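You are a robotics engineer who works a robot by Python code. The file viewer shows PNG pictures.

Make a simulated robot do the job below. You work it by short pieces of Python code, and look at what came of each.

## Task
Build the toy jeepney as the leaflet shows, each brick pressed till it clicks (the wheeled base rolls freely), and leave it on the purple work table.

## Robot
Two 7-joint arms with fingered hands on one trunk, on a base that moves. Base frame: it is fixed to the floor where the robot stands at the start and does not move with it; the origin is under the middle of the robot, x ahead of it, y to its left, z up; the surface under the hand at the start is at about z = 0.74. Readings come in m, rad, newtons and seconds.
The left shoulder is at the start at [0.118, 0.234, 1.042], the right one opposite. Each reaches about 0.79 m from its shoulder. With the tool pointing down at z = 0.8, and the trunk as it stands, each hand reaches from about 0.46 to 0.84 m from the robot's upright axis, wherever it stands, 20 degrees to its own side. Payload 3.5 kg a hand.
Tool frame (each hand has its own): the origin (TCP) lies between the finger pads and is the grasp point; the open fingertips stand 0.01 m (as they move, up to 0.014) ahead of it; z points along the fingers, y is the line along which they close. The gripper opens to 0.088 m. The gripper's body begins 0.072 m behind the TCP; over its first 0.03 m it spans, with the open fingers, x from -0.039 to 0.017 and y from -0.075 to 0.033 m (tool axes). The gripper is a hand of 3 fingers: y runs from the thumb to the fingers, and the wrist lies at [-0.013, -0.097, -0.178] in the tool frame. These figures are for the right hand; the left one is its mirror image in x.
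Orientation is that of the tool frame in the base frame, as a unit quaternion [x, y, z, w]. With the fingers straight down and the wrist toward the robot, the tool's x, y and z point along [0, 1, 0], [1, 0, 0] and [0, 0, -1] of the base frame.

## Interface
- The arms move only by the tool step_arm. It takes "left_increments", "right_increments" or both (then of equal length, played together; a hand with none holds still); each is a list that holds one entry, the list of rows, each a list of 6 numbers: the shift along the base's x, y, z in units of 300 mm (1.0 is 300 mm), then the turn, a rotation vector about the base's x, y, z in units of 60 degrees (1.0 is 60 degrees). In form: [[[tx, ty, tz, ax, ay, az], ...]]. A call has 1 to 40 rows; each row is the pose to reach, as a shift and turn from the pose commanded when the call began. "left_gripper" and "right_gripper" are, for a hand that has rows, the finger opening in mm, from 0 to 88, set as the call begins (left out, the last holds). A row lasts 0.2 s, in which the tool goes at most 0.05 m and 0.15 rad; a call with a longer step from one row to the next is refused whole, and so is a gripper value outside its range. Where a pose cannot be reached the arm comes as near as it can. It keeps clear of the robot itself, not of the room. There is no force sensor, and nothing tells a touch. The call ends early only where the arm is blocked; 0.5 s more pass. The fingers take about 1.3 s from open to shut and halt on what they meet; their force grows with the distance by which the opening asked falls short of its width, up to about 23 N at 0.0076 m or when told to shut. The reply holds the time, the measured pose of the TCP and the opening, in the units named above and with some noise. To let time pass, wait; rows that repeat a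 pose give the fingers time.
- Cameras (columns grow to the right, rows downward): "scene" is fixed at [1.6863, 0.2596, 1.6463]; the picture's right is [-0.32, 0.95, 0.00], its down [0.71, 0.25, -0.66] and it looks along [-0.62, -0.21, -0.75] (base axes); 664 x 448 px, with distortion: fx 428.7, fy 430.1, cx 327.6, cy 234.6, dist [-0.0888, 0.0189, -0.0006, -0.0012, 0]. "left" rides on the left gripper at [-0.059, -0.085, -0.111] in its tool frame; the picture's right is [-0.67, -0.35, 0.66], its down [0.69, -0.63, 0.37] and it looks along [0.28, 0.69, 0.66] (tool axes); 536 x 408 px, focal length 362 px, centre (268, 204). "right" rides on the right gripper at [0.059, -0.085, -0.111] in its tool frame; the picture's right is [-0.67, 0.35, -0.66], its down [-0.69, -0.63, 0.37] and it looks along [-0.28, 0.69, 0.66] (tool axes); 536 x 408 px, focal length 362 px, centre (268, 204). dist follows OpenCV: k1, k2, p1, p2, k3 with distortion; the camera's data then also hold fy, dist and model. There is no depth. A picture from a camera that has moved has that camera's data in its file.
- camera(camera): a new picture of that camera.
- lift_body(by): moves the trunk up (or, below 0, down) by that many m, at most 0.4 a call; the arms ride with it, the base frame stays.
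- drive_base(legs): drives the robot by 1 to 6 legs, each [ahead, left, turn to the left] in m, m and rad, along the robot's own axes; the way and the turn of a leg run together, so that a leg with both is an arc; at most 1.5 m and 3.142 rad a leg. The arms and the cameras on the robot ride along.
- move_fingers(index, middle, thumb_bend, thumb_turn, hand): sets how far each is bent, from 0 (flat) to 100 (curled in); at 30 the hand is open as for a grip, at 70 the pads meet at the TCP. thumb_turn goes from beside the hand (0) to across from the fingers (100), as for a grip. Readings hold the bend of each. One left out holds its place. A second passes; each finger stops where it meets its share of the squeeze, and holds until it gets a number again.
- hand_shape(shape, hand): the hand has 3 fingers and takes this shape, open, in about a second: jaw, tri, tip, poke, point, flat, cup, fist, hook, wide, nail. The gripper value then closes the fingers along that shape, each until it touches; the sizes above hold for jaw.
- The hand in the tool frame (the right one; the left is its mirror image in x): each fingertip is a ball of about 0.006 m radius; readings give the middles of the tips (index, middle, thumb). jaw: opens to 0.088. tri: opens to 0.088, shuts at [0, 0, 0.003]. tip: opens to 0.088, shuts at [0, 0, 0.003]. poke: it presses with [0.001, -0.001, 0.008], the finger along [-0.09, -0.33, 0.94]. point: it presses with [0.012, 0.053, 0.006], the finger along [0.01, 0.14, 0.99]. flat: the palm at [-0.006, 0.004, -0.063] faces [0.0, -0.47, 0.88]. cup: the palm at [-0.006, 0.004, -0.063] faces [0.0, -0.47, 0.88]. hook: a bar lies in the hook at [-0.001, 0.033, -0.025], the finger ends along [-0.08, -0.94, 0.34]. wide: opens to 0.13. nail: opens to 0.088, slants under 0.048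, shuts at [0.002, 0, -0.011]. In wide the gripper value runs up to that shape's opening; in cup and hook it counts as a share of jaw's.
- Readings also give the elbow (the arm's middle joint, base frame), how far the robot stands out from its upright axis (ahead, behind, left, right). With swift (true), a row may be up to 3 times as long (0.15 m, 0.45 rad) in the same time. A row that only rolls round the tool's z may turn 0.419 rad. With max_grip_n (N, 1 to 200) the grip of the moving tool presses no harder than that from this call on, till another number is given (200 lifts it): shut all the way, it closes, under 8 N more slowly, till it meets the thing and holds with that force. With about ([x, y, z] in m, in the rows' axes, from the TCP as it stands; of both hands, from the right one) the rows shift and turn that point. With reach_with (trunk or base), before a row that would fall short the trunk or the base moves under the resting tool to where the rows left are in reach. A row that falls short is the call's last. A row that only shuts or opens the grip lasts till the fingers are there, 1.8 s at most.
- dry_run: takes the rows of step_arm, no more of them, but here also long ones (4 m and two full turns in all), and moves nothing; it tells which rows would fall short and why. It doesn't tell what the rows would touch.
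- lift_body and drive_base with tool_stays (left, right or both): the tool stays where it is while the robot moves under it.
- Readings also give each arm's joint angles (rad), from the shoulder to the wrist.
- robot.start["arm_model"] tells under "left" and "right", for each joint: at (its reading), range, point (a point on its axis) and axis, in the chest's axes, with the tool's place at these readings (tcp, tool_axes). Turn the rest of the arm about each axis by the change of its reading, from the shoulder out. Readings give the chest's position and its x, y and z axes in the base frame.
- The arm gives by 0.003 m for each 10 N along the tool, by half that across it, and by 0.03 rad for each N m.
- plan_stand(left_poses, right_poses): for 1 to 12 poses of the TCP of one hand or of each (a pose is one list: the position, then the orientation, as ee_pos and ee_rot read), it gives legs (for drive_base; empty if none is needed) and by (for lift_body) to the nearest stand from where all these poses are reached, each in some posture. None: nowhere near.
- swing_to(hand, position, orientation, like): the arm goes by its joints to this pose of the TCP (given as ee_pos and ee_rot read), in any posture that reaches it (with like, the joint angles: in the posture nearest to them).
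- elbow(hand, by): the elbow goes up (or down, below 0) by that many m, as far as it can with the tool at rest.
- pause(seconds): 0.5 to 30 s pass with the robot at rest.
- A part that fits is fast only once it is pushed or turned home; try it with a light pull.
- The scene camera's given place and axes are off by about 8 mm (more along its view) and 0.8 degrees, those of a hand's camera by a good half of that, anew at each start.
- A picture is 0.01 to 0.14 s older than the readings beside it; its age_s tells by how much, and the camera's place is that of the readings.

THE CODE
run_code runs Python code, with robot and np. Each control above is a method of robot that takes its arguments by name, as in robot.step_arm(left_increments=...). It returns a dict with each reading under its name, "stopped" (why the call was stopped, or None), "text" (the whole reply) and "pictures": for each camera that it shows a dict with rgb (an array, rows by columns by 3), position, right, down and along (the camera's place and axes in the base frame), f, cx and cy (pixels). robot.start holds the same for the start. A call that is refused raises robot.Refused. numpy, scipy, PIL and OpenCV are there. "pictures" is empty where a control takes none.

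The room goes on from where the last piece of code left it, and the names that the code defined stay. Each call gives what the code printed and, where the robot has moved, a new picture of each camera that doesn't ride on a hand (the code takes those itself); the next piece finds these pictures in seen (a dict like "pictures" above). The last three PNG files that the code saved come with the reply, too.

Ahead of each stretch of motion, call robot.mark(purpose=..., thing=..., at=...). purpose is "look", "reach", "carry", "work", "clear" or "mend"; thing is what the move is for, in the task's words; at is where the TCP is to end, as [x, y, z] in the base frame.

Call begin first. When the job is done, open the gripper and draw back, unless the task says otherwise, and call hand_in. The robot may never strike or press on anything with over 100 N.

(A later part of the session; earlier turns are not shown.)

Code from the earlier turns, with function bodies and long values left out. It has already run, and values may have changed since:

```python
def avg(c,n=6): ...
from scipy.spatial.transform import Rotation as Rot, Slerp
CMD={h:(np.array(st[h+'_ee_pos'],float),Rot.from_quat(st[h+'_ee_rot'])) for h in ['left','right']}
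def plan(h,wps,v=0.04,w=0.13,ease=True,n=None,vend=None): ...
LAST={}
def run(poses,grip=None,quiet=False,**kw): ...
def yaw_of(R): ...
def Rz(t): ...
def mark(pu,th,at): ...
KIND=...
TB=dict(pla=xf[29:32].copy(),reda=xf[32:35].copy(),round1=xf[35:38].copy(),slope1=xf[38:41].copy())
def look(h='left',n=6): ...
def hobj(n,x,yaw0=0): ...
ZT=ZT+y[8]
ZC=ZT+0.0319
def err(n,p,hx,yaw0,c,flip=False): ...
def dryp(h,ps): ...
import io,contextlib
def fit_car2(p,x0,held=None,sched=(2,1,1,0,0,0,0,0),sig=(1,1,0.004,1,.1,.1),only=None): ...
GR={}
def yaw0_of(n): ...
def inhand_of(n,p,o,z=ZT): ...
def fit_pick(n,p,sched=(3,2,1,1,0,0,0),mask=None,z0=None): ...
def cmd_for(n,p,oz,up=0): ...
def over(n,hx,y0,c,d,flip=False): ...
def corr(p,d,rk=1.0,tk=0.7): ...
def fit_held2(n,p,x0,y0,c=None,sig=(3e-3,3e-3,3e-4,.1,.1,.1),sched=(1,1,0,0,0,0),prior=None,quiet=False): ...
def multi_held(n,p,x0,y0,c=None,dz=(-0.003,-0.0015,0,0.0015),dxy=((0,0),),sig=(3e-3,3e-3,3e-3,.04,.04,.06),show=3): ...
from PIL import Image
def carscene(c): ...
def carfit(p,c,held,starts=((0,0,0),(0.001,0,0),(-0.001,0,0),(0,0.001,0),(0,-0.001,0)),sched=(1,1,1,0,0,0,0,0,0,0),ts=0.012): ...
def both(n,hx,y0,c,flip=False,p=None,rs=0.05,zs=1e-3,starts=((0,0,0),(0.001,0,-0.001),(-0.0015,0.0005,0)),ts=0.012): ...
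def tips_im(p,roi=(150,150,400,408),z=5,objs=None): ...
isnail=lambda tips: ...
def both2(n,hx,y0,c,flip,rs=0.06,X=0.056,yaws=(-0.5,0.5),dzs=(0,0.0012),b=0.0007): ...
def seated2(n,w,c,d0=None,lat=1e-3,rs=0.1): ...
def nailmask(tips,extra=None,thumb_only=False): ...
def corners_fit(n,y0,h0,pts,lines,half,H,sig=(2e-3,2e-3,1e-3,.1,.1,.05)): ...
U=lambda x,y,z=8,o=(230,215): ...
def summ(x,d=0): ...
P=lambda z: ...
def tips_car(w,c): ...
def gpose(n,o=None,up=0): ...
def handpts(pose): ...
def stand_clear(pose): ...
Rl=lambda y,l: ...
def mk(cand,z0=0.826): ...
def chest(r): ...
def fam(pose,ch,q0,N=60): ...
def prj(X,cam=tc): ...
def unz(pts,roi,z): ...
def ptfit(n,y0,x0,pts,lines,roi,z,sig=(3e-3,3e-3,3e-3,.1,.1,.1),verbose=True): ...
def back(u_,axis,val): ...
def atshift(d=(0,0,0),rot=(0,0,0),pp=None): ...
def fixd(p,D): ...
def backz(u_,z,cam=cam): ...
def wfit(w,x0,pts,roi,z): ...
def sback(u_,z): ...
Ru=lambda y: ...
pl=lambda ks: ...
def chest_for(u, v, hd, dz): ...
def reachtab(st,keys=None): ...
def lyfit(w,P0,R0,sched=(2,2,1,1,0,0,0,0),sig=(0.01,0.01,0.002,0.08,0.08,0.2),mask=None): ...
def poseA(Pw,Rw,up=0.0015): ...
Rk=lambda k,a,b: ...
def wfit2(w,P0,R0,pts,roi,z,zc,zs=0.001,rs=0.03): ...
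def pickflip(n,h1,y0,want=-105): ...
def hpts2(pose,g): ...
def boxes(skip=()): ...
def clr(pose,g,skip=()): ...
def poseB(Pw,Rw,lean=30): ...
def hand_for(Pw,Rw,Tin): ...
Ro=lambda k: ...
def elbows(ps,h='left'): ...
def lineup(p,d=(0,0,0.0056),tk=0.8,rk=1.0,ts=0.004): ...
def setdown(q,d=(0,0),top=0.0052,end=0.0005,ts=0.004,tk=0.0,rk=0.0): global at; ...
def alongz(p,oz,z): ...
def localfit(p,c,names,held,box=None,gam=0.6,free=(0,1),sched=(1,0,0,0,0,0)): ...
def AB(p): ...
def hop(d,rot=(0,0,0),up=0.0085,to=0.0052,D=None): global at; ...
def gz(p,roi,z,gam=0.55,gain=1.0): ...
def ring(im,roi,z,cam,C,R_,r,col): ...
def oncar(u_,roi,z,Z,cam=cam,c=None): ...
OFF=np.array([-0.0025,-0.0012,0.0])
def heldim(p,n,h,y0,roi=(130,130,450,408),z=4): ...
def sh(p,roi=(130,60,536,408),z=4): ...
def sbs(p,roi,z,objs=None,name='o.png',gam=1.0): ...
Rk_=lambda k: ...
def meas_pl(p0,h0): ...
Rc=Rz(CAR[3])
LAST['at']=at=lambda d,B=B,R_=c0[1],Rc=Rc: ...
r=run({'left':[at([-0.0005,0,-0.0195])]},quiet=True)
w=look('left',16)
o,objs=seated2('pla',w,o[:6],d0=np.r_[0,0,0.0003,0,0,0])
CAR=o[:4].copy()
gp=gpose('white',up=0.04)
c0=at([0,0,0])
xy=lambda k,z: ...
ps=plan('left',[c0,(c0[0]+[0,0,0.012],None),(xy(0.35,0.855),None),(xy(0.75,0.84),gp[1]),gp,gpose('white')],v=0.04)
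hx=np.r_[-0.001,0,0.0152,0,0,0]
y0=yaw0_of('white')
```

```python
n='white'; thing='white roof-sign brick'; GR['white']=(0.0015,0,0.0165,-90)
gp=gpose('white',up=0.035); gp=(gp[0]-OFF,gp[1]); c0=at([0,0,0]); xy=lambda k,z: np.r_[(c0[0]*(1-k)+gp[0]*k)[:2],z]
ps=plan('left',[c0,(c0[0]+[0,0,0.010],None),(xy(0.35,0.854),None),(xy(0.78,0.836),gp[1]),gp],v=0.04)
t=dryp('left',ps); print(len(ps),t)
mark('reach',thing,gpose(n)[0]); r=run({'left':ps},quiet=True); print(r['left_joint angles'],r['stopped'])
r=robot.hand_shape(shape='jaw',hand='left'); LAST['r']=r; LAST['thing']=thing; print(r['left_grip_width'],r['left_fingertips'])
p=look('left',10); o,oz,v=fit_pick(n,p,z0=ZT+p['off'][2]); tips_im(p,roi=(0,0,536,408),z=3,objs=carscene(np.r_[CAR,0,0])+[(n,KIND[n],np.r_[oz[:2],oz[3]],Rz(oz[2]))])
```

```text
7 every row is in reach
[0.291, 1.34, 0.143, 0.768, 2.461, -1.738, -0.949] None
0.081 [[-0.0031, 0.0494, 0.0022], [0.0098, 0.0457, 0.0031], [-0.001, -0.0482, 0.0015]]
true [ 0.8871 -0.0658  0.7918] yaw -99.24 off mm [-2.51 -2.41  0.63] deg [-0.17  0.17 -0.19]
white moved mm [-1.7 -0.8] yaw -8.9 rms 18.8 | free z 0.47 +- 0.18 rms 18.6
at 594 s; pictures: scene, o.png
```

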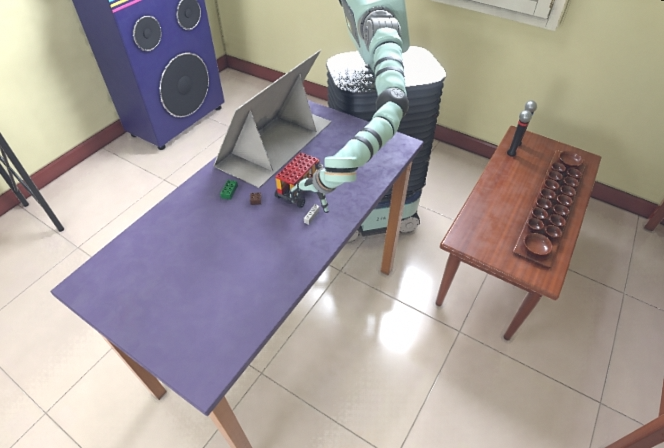

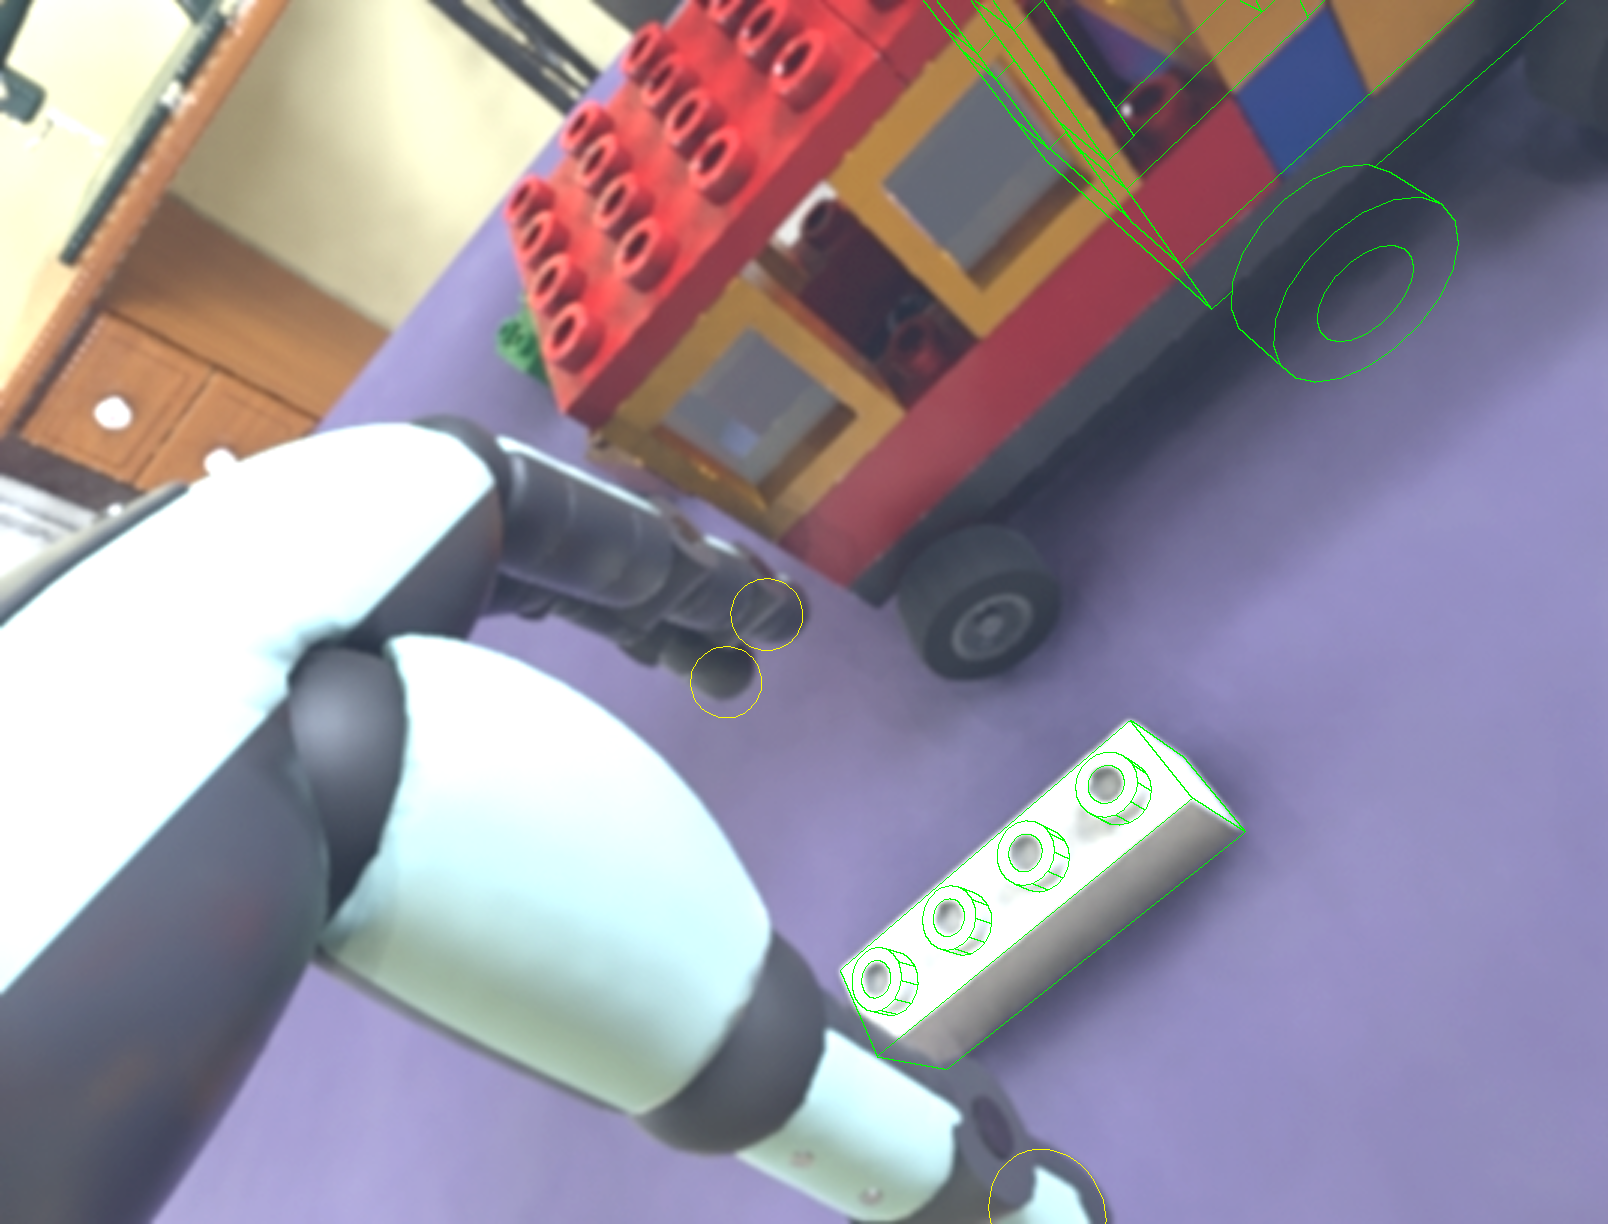

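```python
pw=p; best=[]
for d in (0.07,0.076,0.082,0.088):
    c=np.r_[CAR[:3]+Rz(CAR[3])@[-d,0,0],CAR[3],0,0]
    with contextlib.redirect_stdout(io.StringIO()): c1,vc=fit_car2(p,c,None,sched=(6,4,3,3,2,2,1,1,0,0),sig=(1,1,0.002,1,0.004,0.004))
    best.append((vc.rms,c1)); print(d,vc.rms,(c1[:3]*1e3).round(1),np.degrees(c1[3:]).round(1))
c1=min(best,key=lambda t:t[0])[1]
tips_im(p,roi=(100,0,536,300),z=3,objs=carscene(c1)+[(n,KIND[n],np.r_[oz[:2],oz[3]],Rz(oz[2]))])
s=avg('scene',8); Image.fromarray(s['rgb'][110:260,210:420]).resize((1470,1050),Image.LANCZOS).save('s.png')
```

```text
0.07 22.192407023476452 [ 774.9 -137.5  770.9] [167.7  -0.1  -0.3]
0.076 13.526882485613175 [ 781.9 -136.9  772.5] [167.9  -0.1  -0.4]
0.082 13.53331666822697 [ 782.  -137.1  772.4] [167.9  -0.1  -0.4]
0.088 22.488340323023895 [ 788.7 -143.1  769. ] [166.7  -0.2  -0.5]
at 594 s; pictures: o.png, s.png
```

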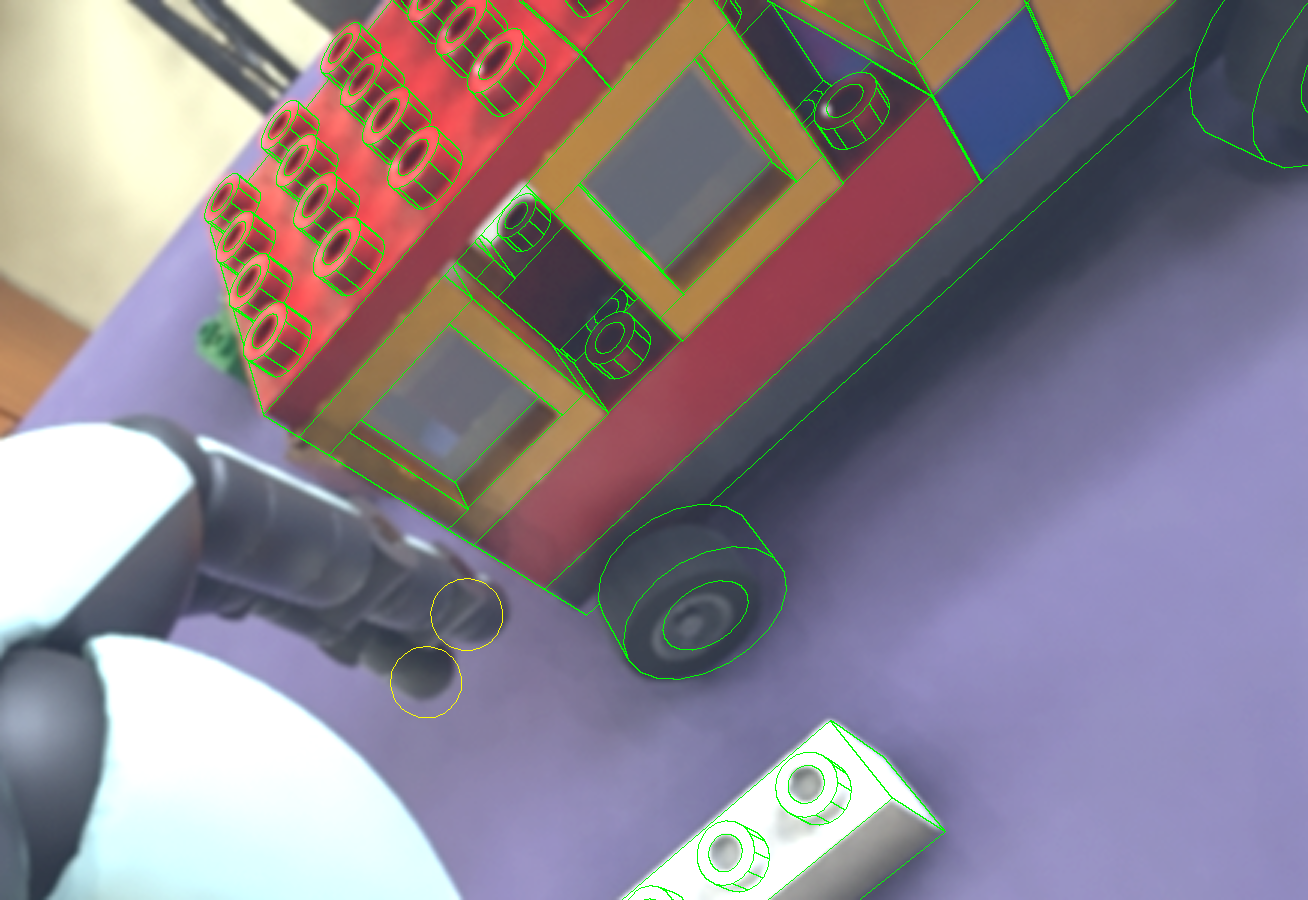

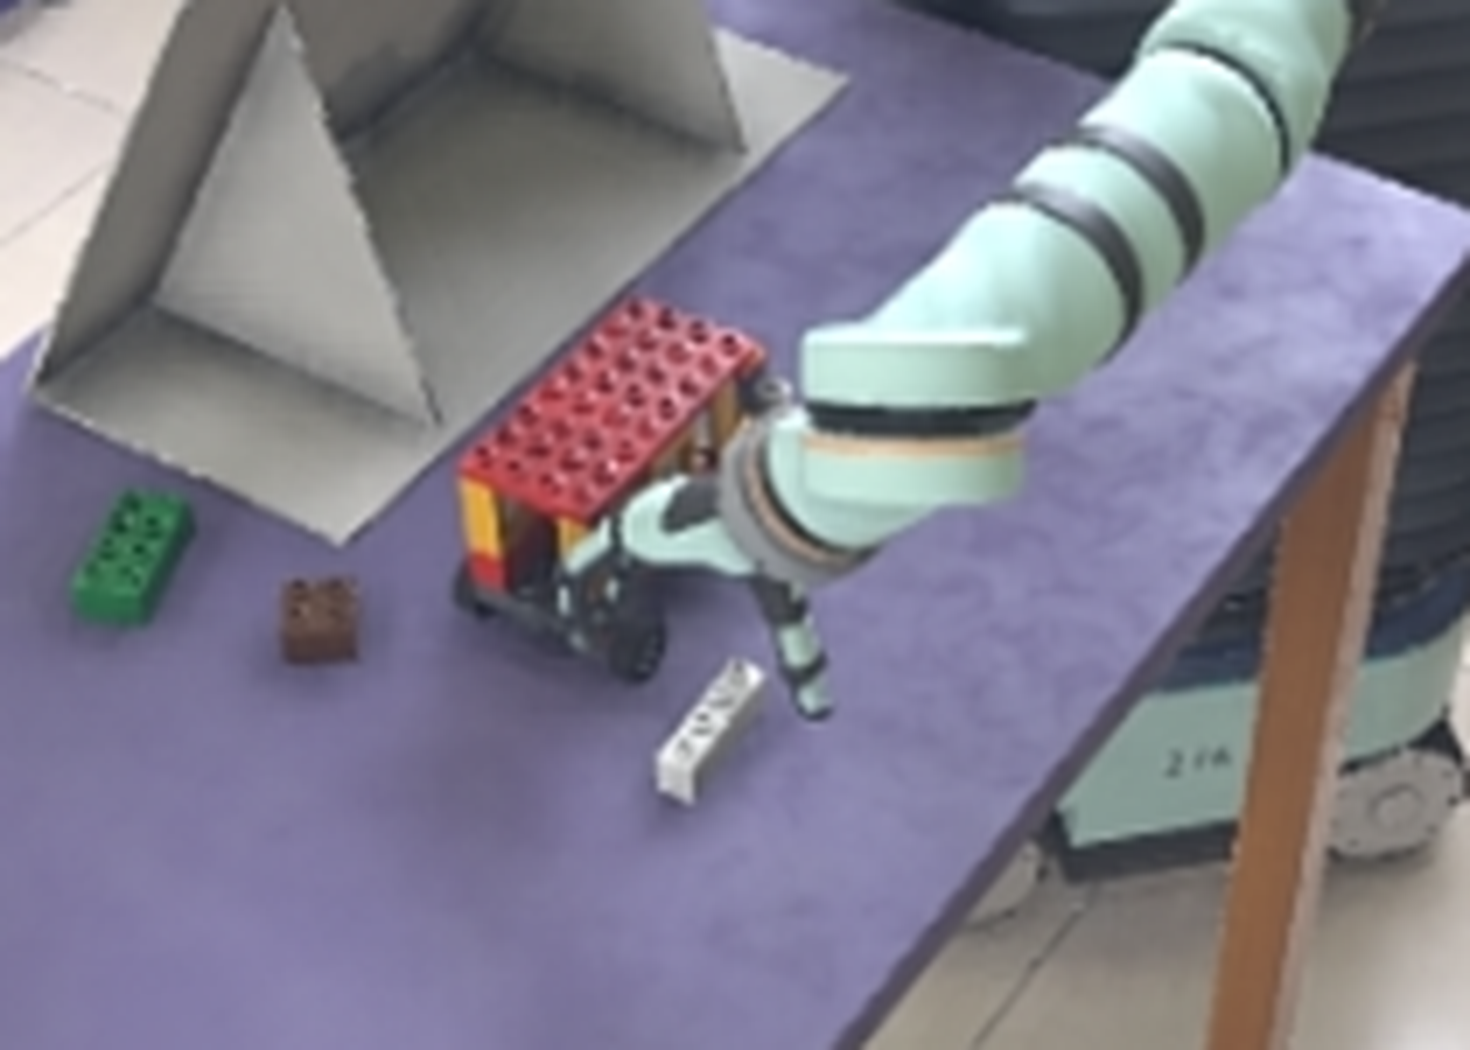

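```python
CAR=c1[:4].copy(); CAR[2]=ZC
TB[n]=oz[:3].copy(); print([clr(gpose(n,up=u_),g_,('white',)) for u_,g_ in ((0.035,88),(0.03,70),(0.02,50),(0.012,36))])
P_,r_=hpts2(gpose(n),36); Q=(P_-CAR[:3])@Rz(CAR[3]); k=np.argsort(-(Q[:,1]+r_))[:6]; print((Q[k]*1e3).round(0),r_[k])
```

```text
['-5w1', '-1w1', '7w1', '10car']
[[-82. -57.  45.]
 [-82. -55.  20.]
 [-98. -58.  45.]
 [-98. -56.  20.]
 [-82. -60.  -3.]
 [-98. -61.  -3.]] [0.011 0.009 0.011 0.009 0.007 0.007]
at 594 s; pictures: none, as the robot has not moved
```

```python
GR['white']=(0.0,0.0,0.0165,-90); g=cmd_for(n,p,oz); c0=CMD['left']; print((g[0]-c0[0])*1e3)
up=lambda k,z:(np.r_[(c0[0]*(1-k)+g[0]*k)[:2],g[0][2]+z],g[1])
H0=c0[0][2]-g[0][2]
r=run({'left':[c0,up(0,H0-0.002),up(0.3,0.024),up(0.9,0.011),up(1,0.003),g]},{'left':30},quiet=True); print(r['left_grip_width'],r['left_fingertips'],r['stopped'])
p=look('left',12); o,oz,v=fit_pick(n,p,z0=ZT+p['off'][2]); hx=inhand_of(n,p,oz,oz[3]); print((hx[:3]*1e3).round(2),np.degrees(hx[3:]).round(1))
tips_im(p,roi=(100,0,536,408),z=3,objs=carscene(np.r_[CAR,0,0])+[(n,KIND[n],np.r_[oz[:2],oz[3]],Rz(oz[2]))])
```

```text
[ -3.123    0.5916 -35.1591]
0.0305 [[-0.005, 0.0204, 0.0019], [0.0091, 0.021, 0.0031], [0.0003, -0.0214, 0.0025]] None
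true [ 0.8843 -0.063   0.754 ] yaw -98.84 off mm [-2.1  -0.23 -1.94] deg [-0.28  0.34 -0.15]
white moved mm [0.3 0.3] yaw -9.0 rms 22.1 | free z -1.51 +- 0.23 rms 22.0
[ 0.14  1.56 15.91] [0.2 0.2 0.1]
at 597 s; pictures: scene, o.png
```

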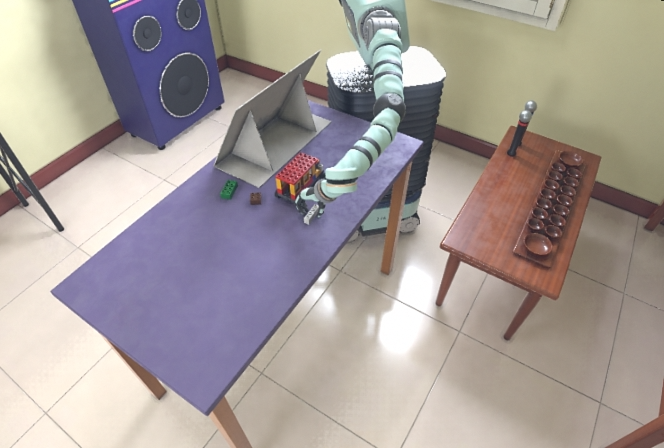

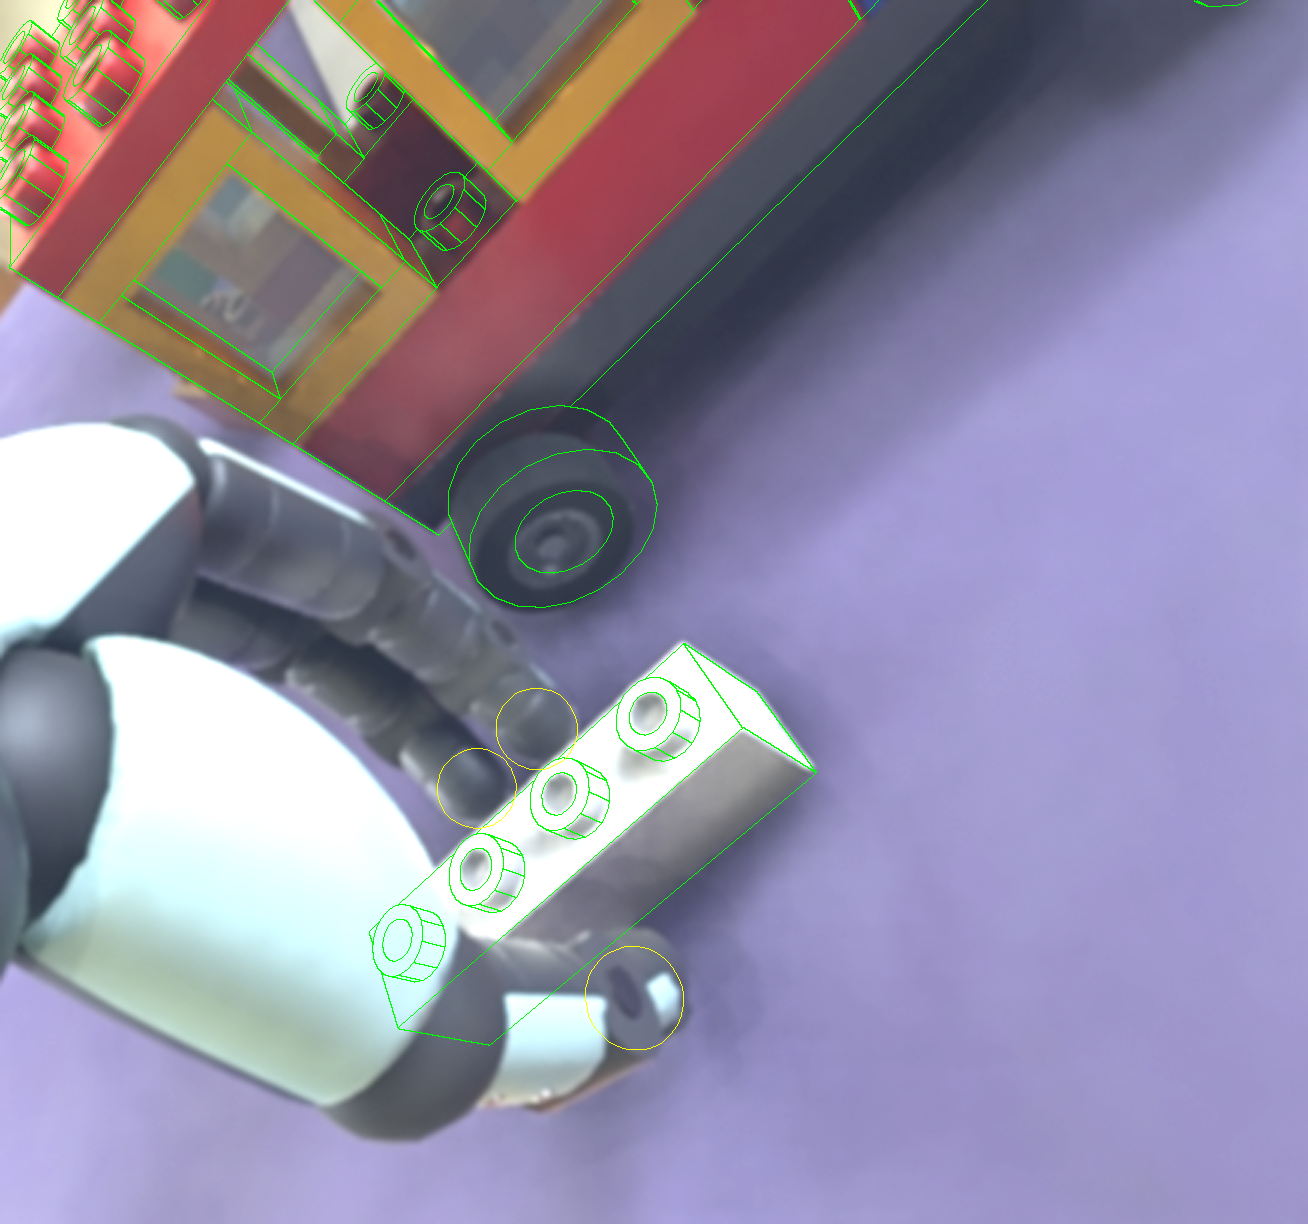

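```python
c0=CMD['left']; sh_=p['R'].apply([0,0.0014,0]); sh_[2]=0.0004
r=run({'left':[(c0[0]+sh_,c0[1])]*3},{'left':0},quiet=True,max_grip_n=18); print(r['left_grip_width'],r['left_fingertips'])
p=look('left',12); y0=yaw0_of(n); h1,_=multi_held(n,p,hx+[0,-0.0014,0.0004,0,0,0],y0,dz=(-0.001,0.001))
flip=True; c0=CMD['left']; g=over(n,h1,y0,CAR,(0,0,0.011),flip); g=(g[0]-OFF,g[1]); print(g[0],yaw_of(g[1]))
rv=(g[1]*c0[1].inv()).as_rotvec(); Rk_=lambda k: Rot.from_rotvec(rv*k)*c0[1]; xy=lambda k,z: np.r_[(c0[0]*(1-k)+g[0]*k)[:2],z]
ps=plan('left',[(xy(0,0.785),None),(xy(0.0,0.83),Rk_(0.14)),(xy(0.1,0.872),Rk_(0.36)),(xy(0.5,0.886),Rk_(0.66)),(xy(0.92,0.880),Rk_(0.95)),(xy(1,0.870),g[1]),g],v=0.036,w=0.145)
t=dryp('left',ps); print(len(ps),t); print(elbows(ps)); Rc=Rz(CAR[3])
for q_ in ps:
    o_=hobj(n,h1,y0); C_=np.array([[a,b,0] for a in(-.032,.032) for b in(-.008,.008)])@o_[3].T+o_[2]; W_=(q_[0]+OFF+q_[1].apply(C_)-CAR[:3])@Rc
    print((W_.min(0)*1e3).round(0),(W_.max(0)*1e3).round(0),clr(q_,16,(n,)),round(stand_clear(q_),3))
heldim(p,n,h1,y0,z=3)
```

```text
0.0142 [[-0.005, 0.0117, 0.0036], [0.0083, 0.0117, 0.0024], [-0.0004, -0.0137, 0.0018]]
true [ 0.8854 -0.0652  0.755 ] yaw -98.71 off mm [-0.88 -1.04 -1.4 ] deg [-0.12  0.34 -0.02]
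  rms 21.6 [-0.62  1.03 17.49] [-1.2  0.2 -0.5]
  rms 21.7 [-0.68  1.04 17.45] [-1.3  0.1 -0.3]
[ 0.7604 -0.1298  0.864 ] -12.561864376981292
13 every row is in reach
([(0.59, 0.24, 0.98), (0.58, 0.26, 1.0), (0.57, 0.28, 1.02), (0.56, 0.3, 1.04), (0.54, 0.31, 1.06), (0.53, 0.32, 1.08), (0.52, 0.33, 1.09), (0.52, 0.33, 1.11), (0.51, 0.33, 1.12), (0.52, 0.33, 1.12), (0.52, 0.32, 1.13), (0.53, 0.31, 1.14), (0.54, 0.3, 1.14)], array([-1.04,  1.69,  0.98,  2.08,  1.34, -1.25,  1.8 ]))
[-117. -100.  -15.] [-52. -80. -15.] 15pla 0.236
[-117. -103.   18.] [-51. -77.  19.] 16pla 0.218
[-117. -107.   45.] [-51. -73.  46.] 31pla 0.204
[-113. -108.   67.] [-48. -66.  67.] 38pla 0.193
[-106. -106.   82.] [-43. -57.  82.] 40pla 0.185
[ -94. -101.   89.] [-36. -47.  89.] 39pla 0.178
[-77. -92.  94.] [-24. -32.  94.] 38pla 0.169
[-59. -80.  97.] [-11. -17.  97.] 37pla 0.16
[-41. -69.  97.] [-0. -4. 97.] 36pla 0.141
[-22. -58.  95.] [10.  8. 95.] 34pla 0.114
[ -3. -45.  93.] [21. 20. 93.] 32plb 0.088
[ 13. -34.  86.] [31. 31. 86.] 25plb 0.069
[ 16. -32.  75.] [32. 32. 75.] 14plb 0.067
at 598 s; pictures: scene, o.png
```

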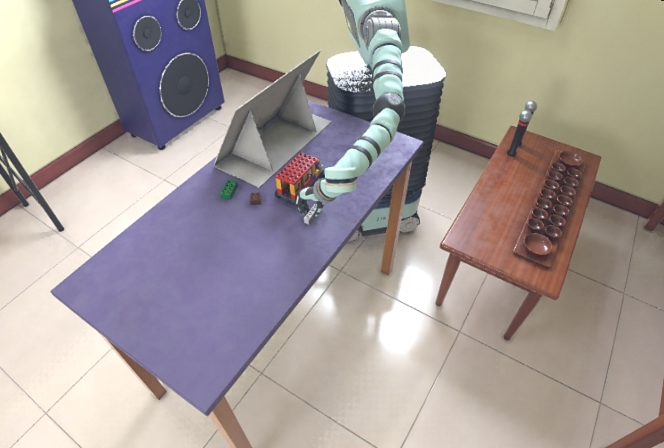

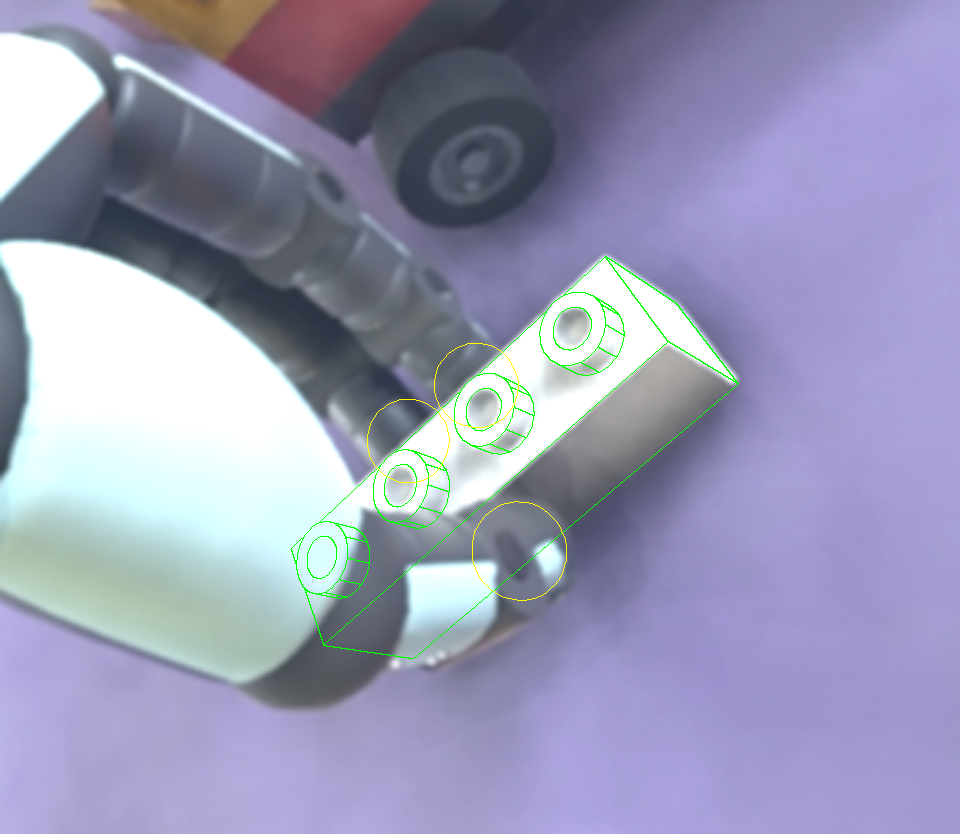

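```python
mark('carry',thing,g[0]); r=run({'left':ps},quiet=True); print(r['left_grip_width'],r['left_fingertips'],r['left_joint angles'],r['stopped'])
p=both(n,h1,y0,CAR,flip,ts=0.004); sh(p,roi=(130,60,536,408),z=4)
```

```text
0.0106 [[-0.0049, 0.0102, 0.0033], [0.0092, 0.0104, 0.0027], [-0.0007, -0.0112, 0.0028]] [-0.813, 1.604, 0.852, 2.122, 1.374, -1.37, 1.773] None
true [ 0.7577 -0.1289  0.8646] yaw -12.90 off mm [-2.73  0.94  0.55] deg [-0.09 -0.11 -0.33]
  car [ 782.89 -133.39  771.98] [168.17   0.08  -0.47] rms 20.2
  car [ 783.31 -133.28  771.68] [168.13   0.01  -0.27] rms 20.3
  car [ 783.34 -133.27  771.68] [168.13   0.01  -0.25] rms 20.4
held white [-1.04 -0.09 17.  ] deg [ 0.7  0.6 -1.4] sd [0.09 0.09 0.17] [0.3 0.3 0.2] rms 38.9
off seat (car axes) mm [ 2.63  2.   11.39] deg [-0.5 -1.3  0.3]
at 601 s; pictures: scene, o.png
```

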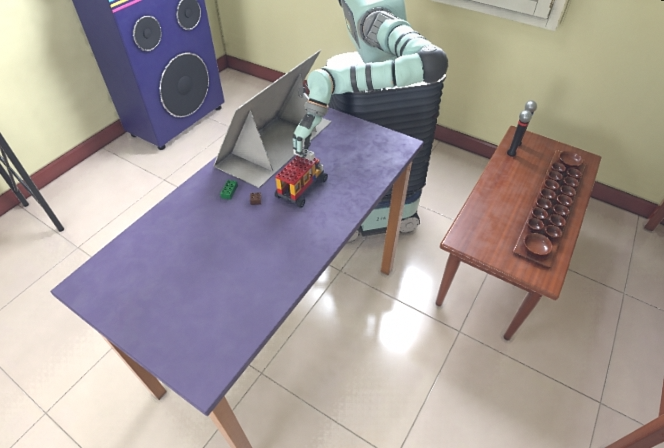

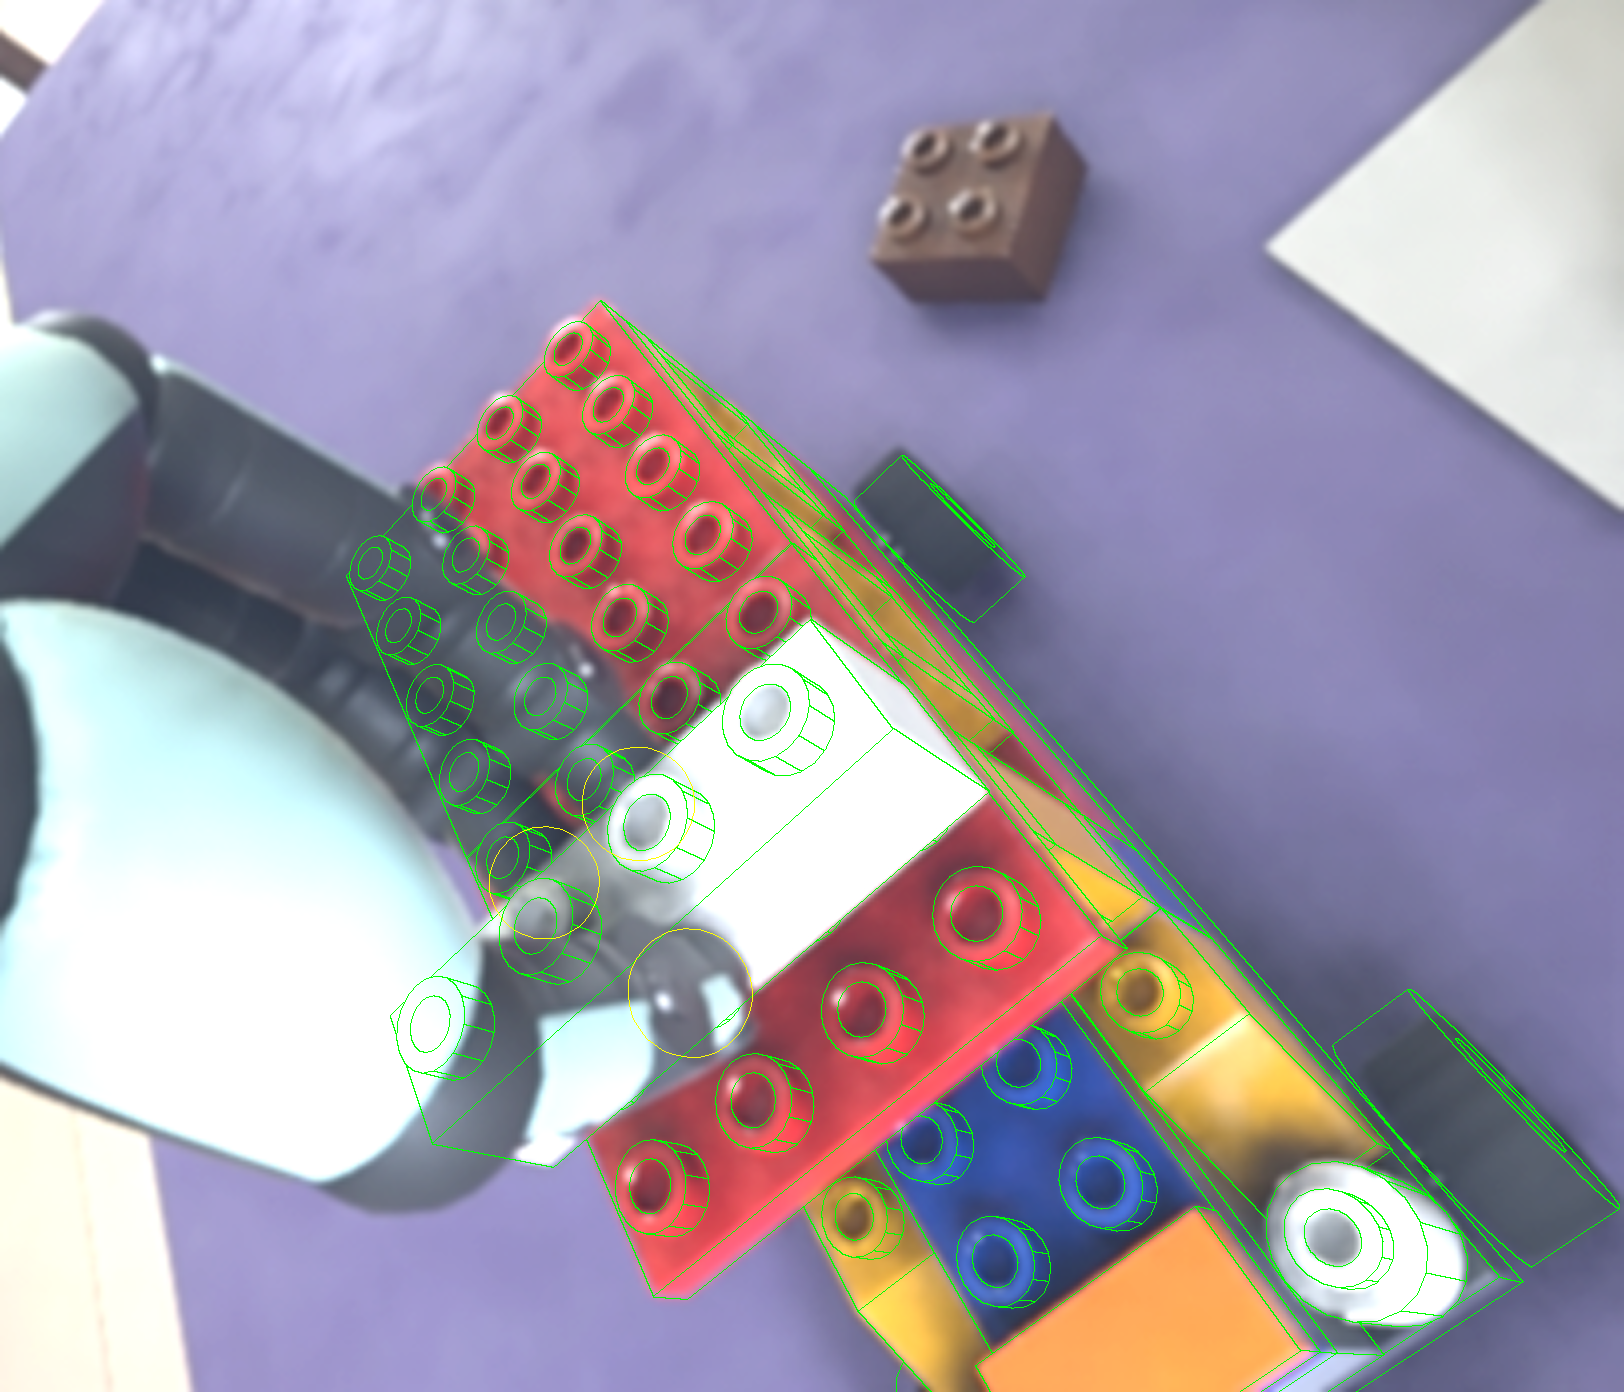

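```python
p['xm']=[[(225,255),(300,235),(312,290),(325,330),(290,345),(225,330)]]
hh,v=multi_held(n,p,p['hx'],y0,dz=(-0.002,-0.001,0,0.001)); p['hx']=hh; p['e'],p['a']=err(n,p,hh,y0,p['car'],flip)
sbs(p,(250,195,410,365),5)
```

```text
rms 12.2 [-1.25 -0.68 15.52] [ 0.2  1.1 -0.9]
  rms 12.3 [-1.18 -0.4  16.03] [ 0.5  1.  -0.9]
  rms 12.9 [-1.12 -0.38 16.24] [ 1.   1.  -0.9]
off seat (car axes) mm [ 3.21  2.19 12.88] deg [-1.  -0.8 -0.1]
at 601 s; pictures: o.png
```

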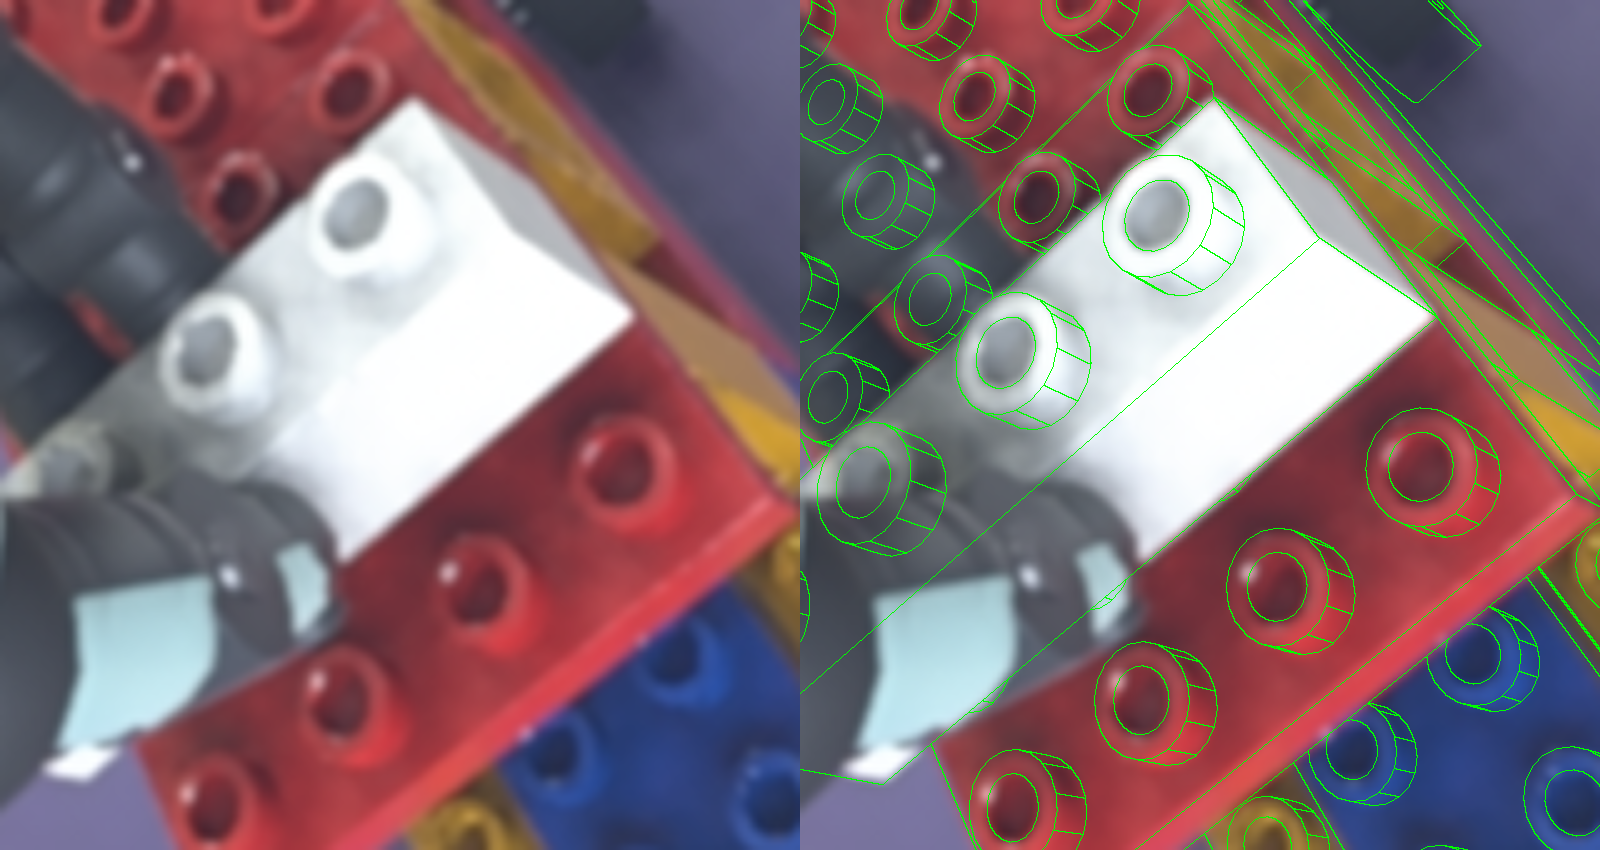

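```python
XM=p['xm']; HX=np.r_[-0.00116,-0.0004,0.0161,np.radians([0.5,1.0,-0.9])]; p['hx']=HX; p['e'],p['a']=err(n,p,HX,y0,p['car'],flip)
def meas2(p0,h0,zs=1e-4,rs=0.02,xm=None,refit=True):
    q=look('left',16); q['xm']=xm
    hh=fit_held2(n,q,h0,y0,None,sig=(2e-3,2e-3,zs,rs,rs,rs),sched=(2,1,1,0,0,0,0,0,0))[0] if refit else h0
    with contextlib.redirect_stdout(io.StringIO()): c1,_=fit_car2(q,np.r_[p0['car'][:4],0,0],(n,hh,y0),sched=(4,3,3,2,2,1,1),sig=(1,1,0.002,1,0.004,0.004))
    c2,vc=carfit(q,c1,(n,hh,y0),starts=((0,0,0),),sched=(2,1,1,1,0,0,0,0,0,0),ts=0.004)
    e,a=err(n,q,hh,y0,c2,flip); q.update(hx=hh,car=c2,e=e,a=a); return q
w2_=corr(p,(0,0,0.0058),tk=0.8,rk=1.0); r=run({'left':[(w2_[0]+[0,0,0.0025],w2_[1]),w2_]},quiet=True)
p=meas2(p,HX,xm=XM); sbs(p,(250,195,410,365),5)
```

```text
off seat (car axes) mm [ 2.93  2.1  12.29] deg [-0.8 -1.1 -0.2]
true [ 0.7608 -0.1287  0.8573] yaw -12.44 off mm [-2.68 -0.58 -0.19] deg [ 0.04 -0.09 -0.04]
held white [-1.12 -0.28 16.06] deg [ 0.4  1.1 -0.8] sd [0.07 0.07 0.09] [0.2 0.2 0.2] rms 12.7
  car [ 782.55 -134.6   771.31] [168.06  -0.06  -0.14] rms 20.3
off seat (car axes) mm [-1.01  0.03  5.93] deg [-0.2 -0.5  0.3]
at 601 s; pictures: scene, o.png
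```

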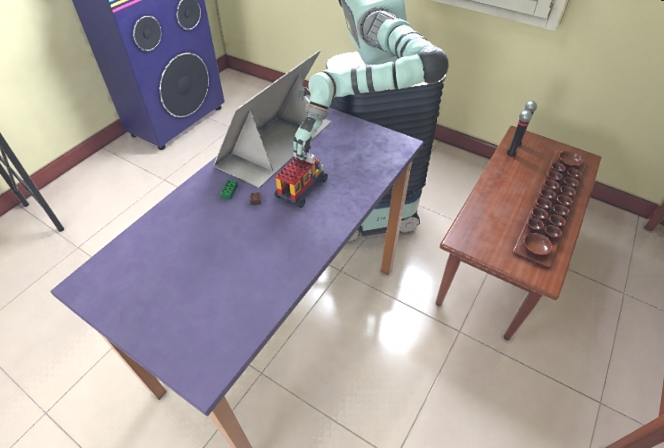

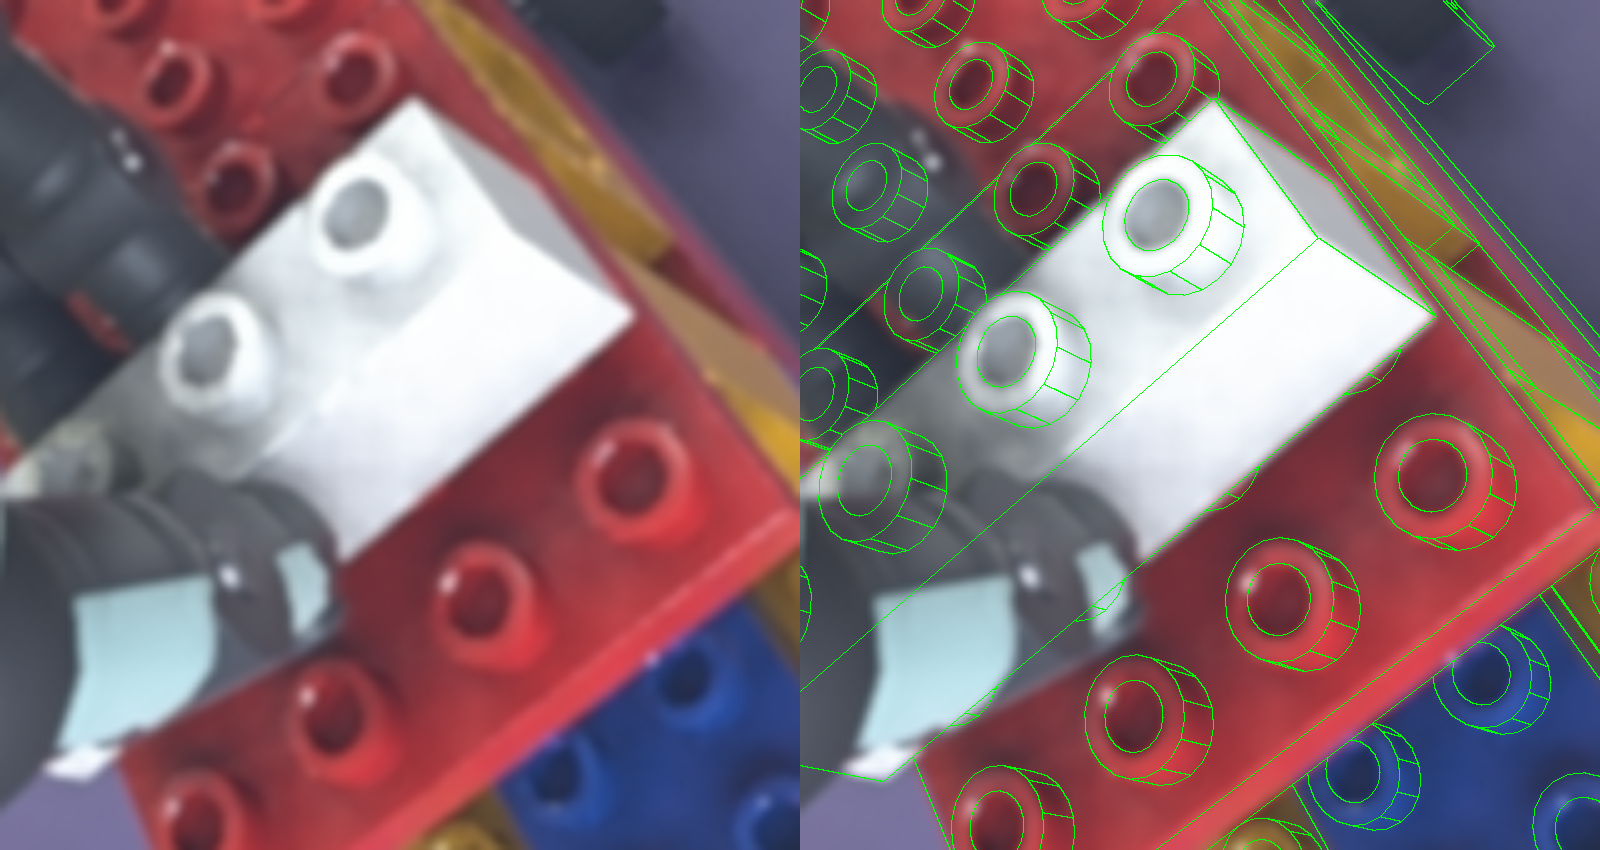

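```python
ref=corr(p,[-0.0002,0.0,0],tk=0.0,rk=0.6); Rc=Rz(p['car'][3]); LAST['at']=at=lambda d,ref=ref,Rc=Rc:(ref[0]+Rc@np.array(d),ref[1])
mark('work',thing,ref[0]); r=run({'left':[at([0,0,0.0054]),at([0,0,0.0036]),at([0,0,0.0012])]},quiet=True); print(r['left_grip_width'],r['left_fingertips'],r['stopped'])
p=meas2(p,p['hx'],zs=4e-4,xm=XM); sbs(p,(250,195,410,365),5)
```

```text
0.0106 [[-0.0049, 0.0102, 0.0033], [0.0092, 0.0104, 0.0027], [-0.0007, -0.0112, 0.0028]] None
true [ 0.7598 -0.1297  0.8542] yaw -12.38 off mm [-2.94 -1.69  1.38] deg [ 0.14 -0.14  0.2 ]
held white [-0.8  -0.14 15.63] deg [ 0.6  1.3 -0.5] sd [0.08 0.08 0.22] [0.4 0.3 0.2] rms 13.1
  car [ 782.2  -135.7   771.19] [168.08  -0.04  -0.22] rms 20.6
off seat (car axes) mm [-0.36 -0.35  3.28] deg [-0.6 -0.5  0.1]
at 603 s; pictures: scene, o.png
```

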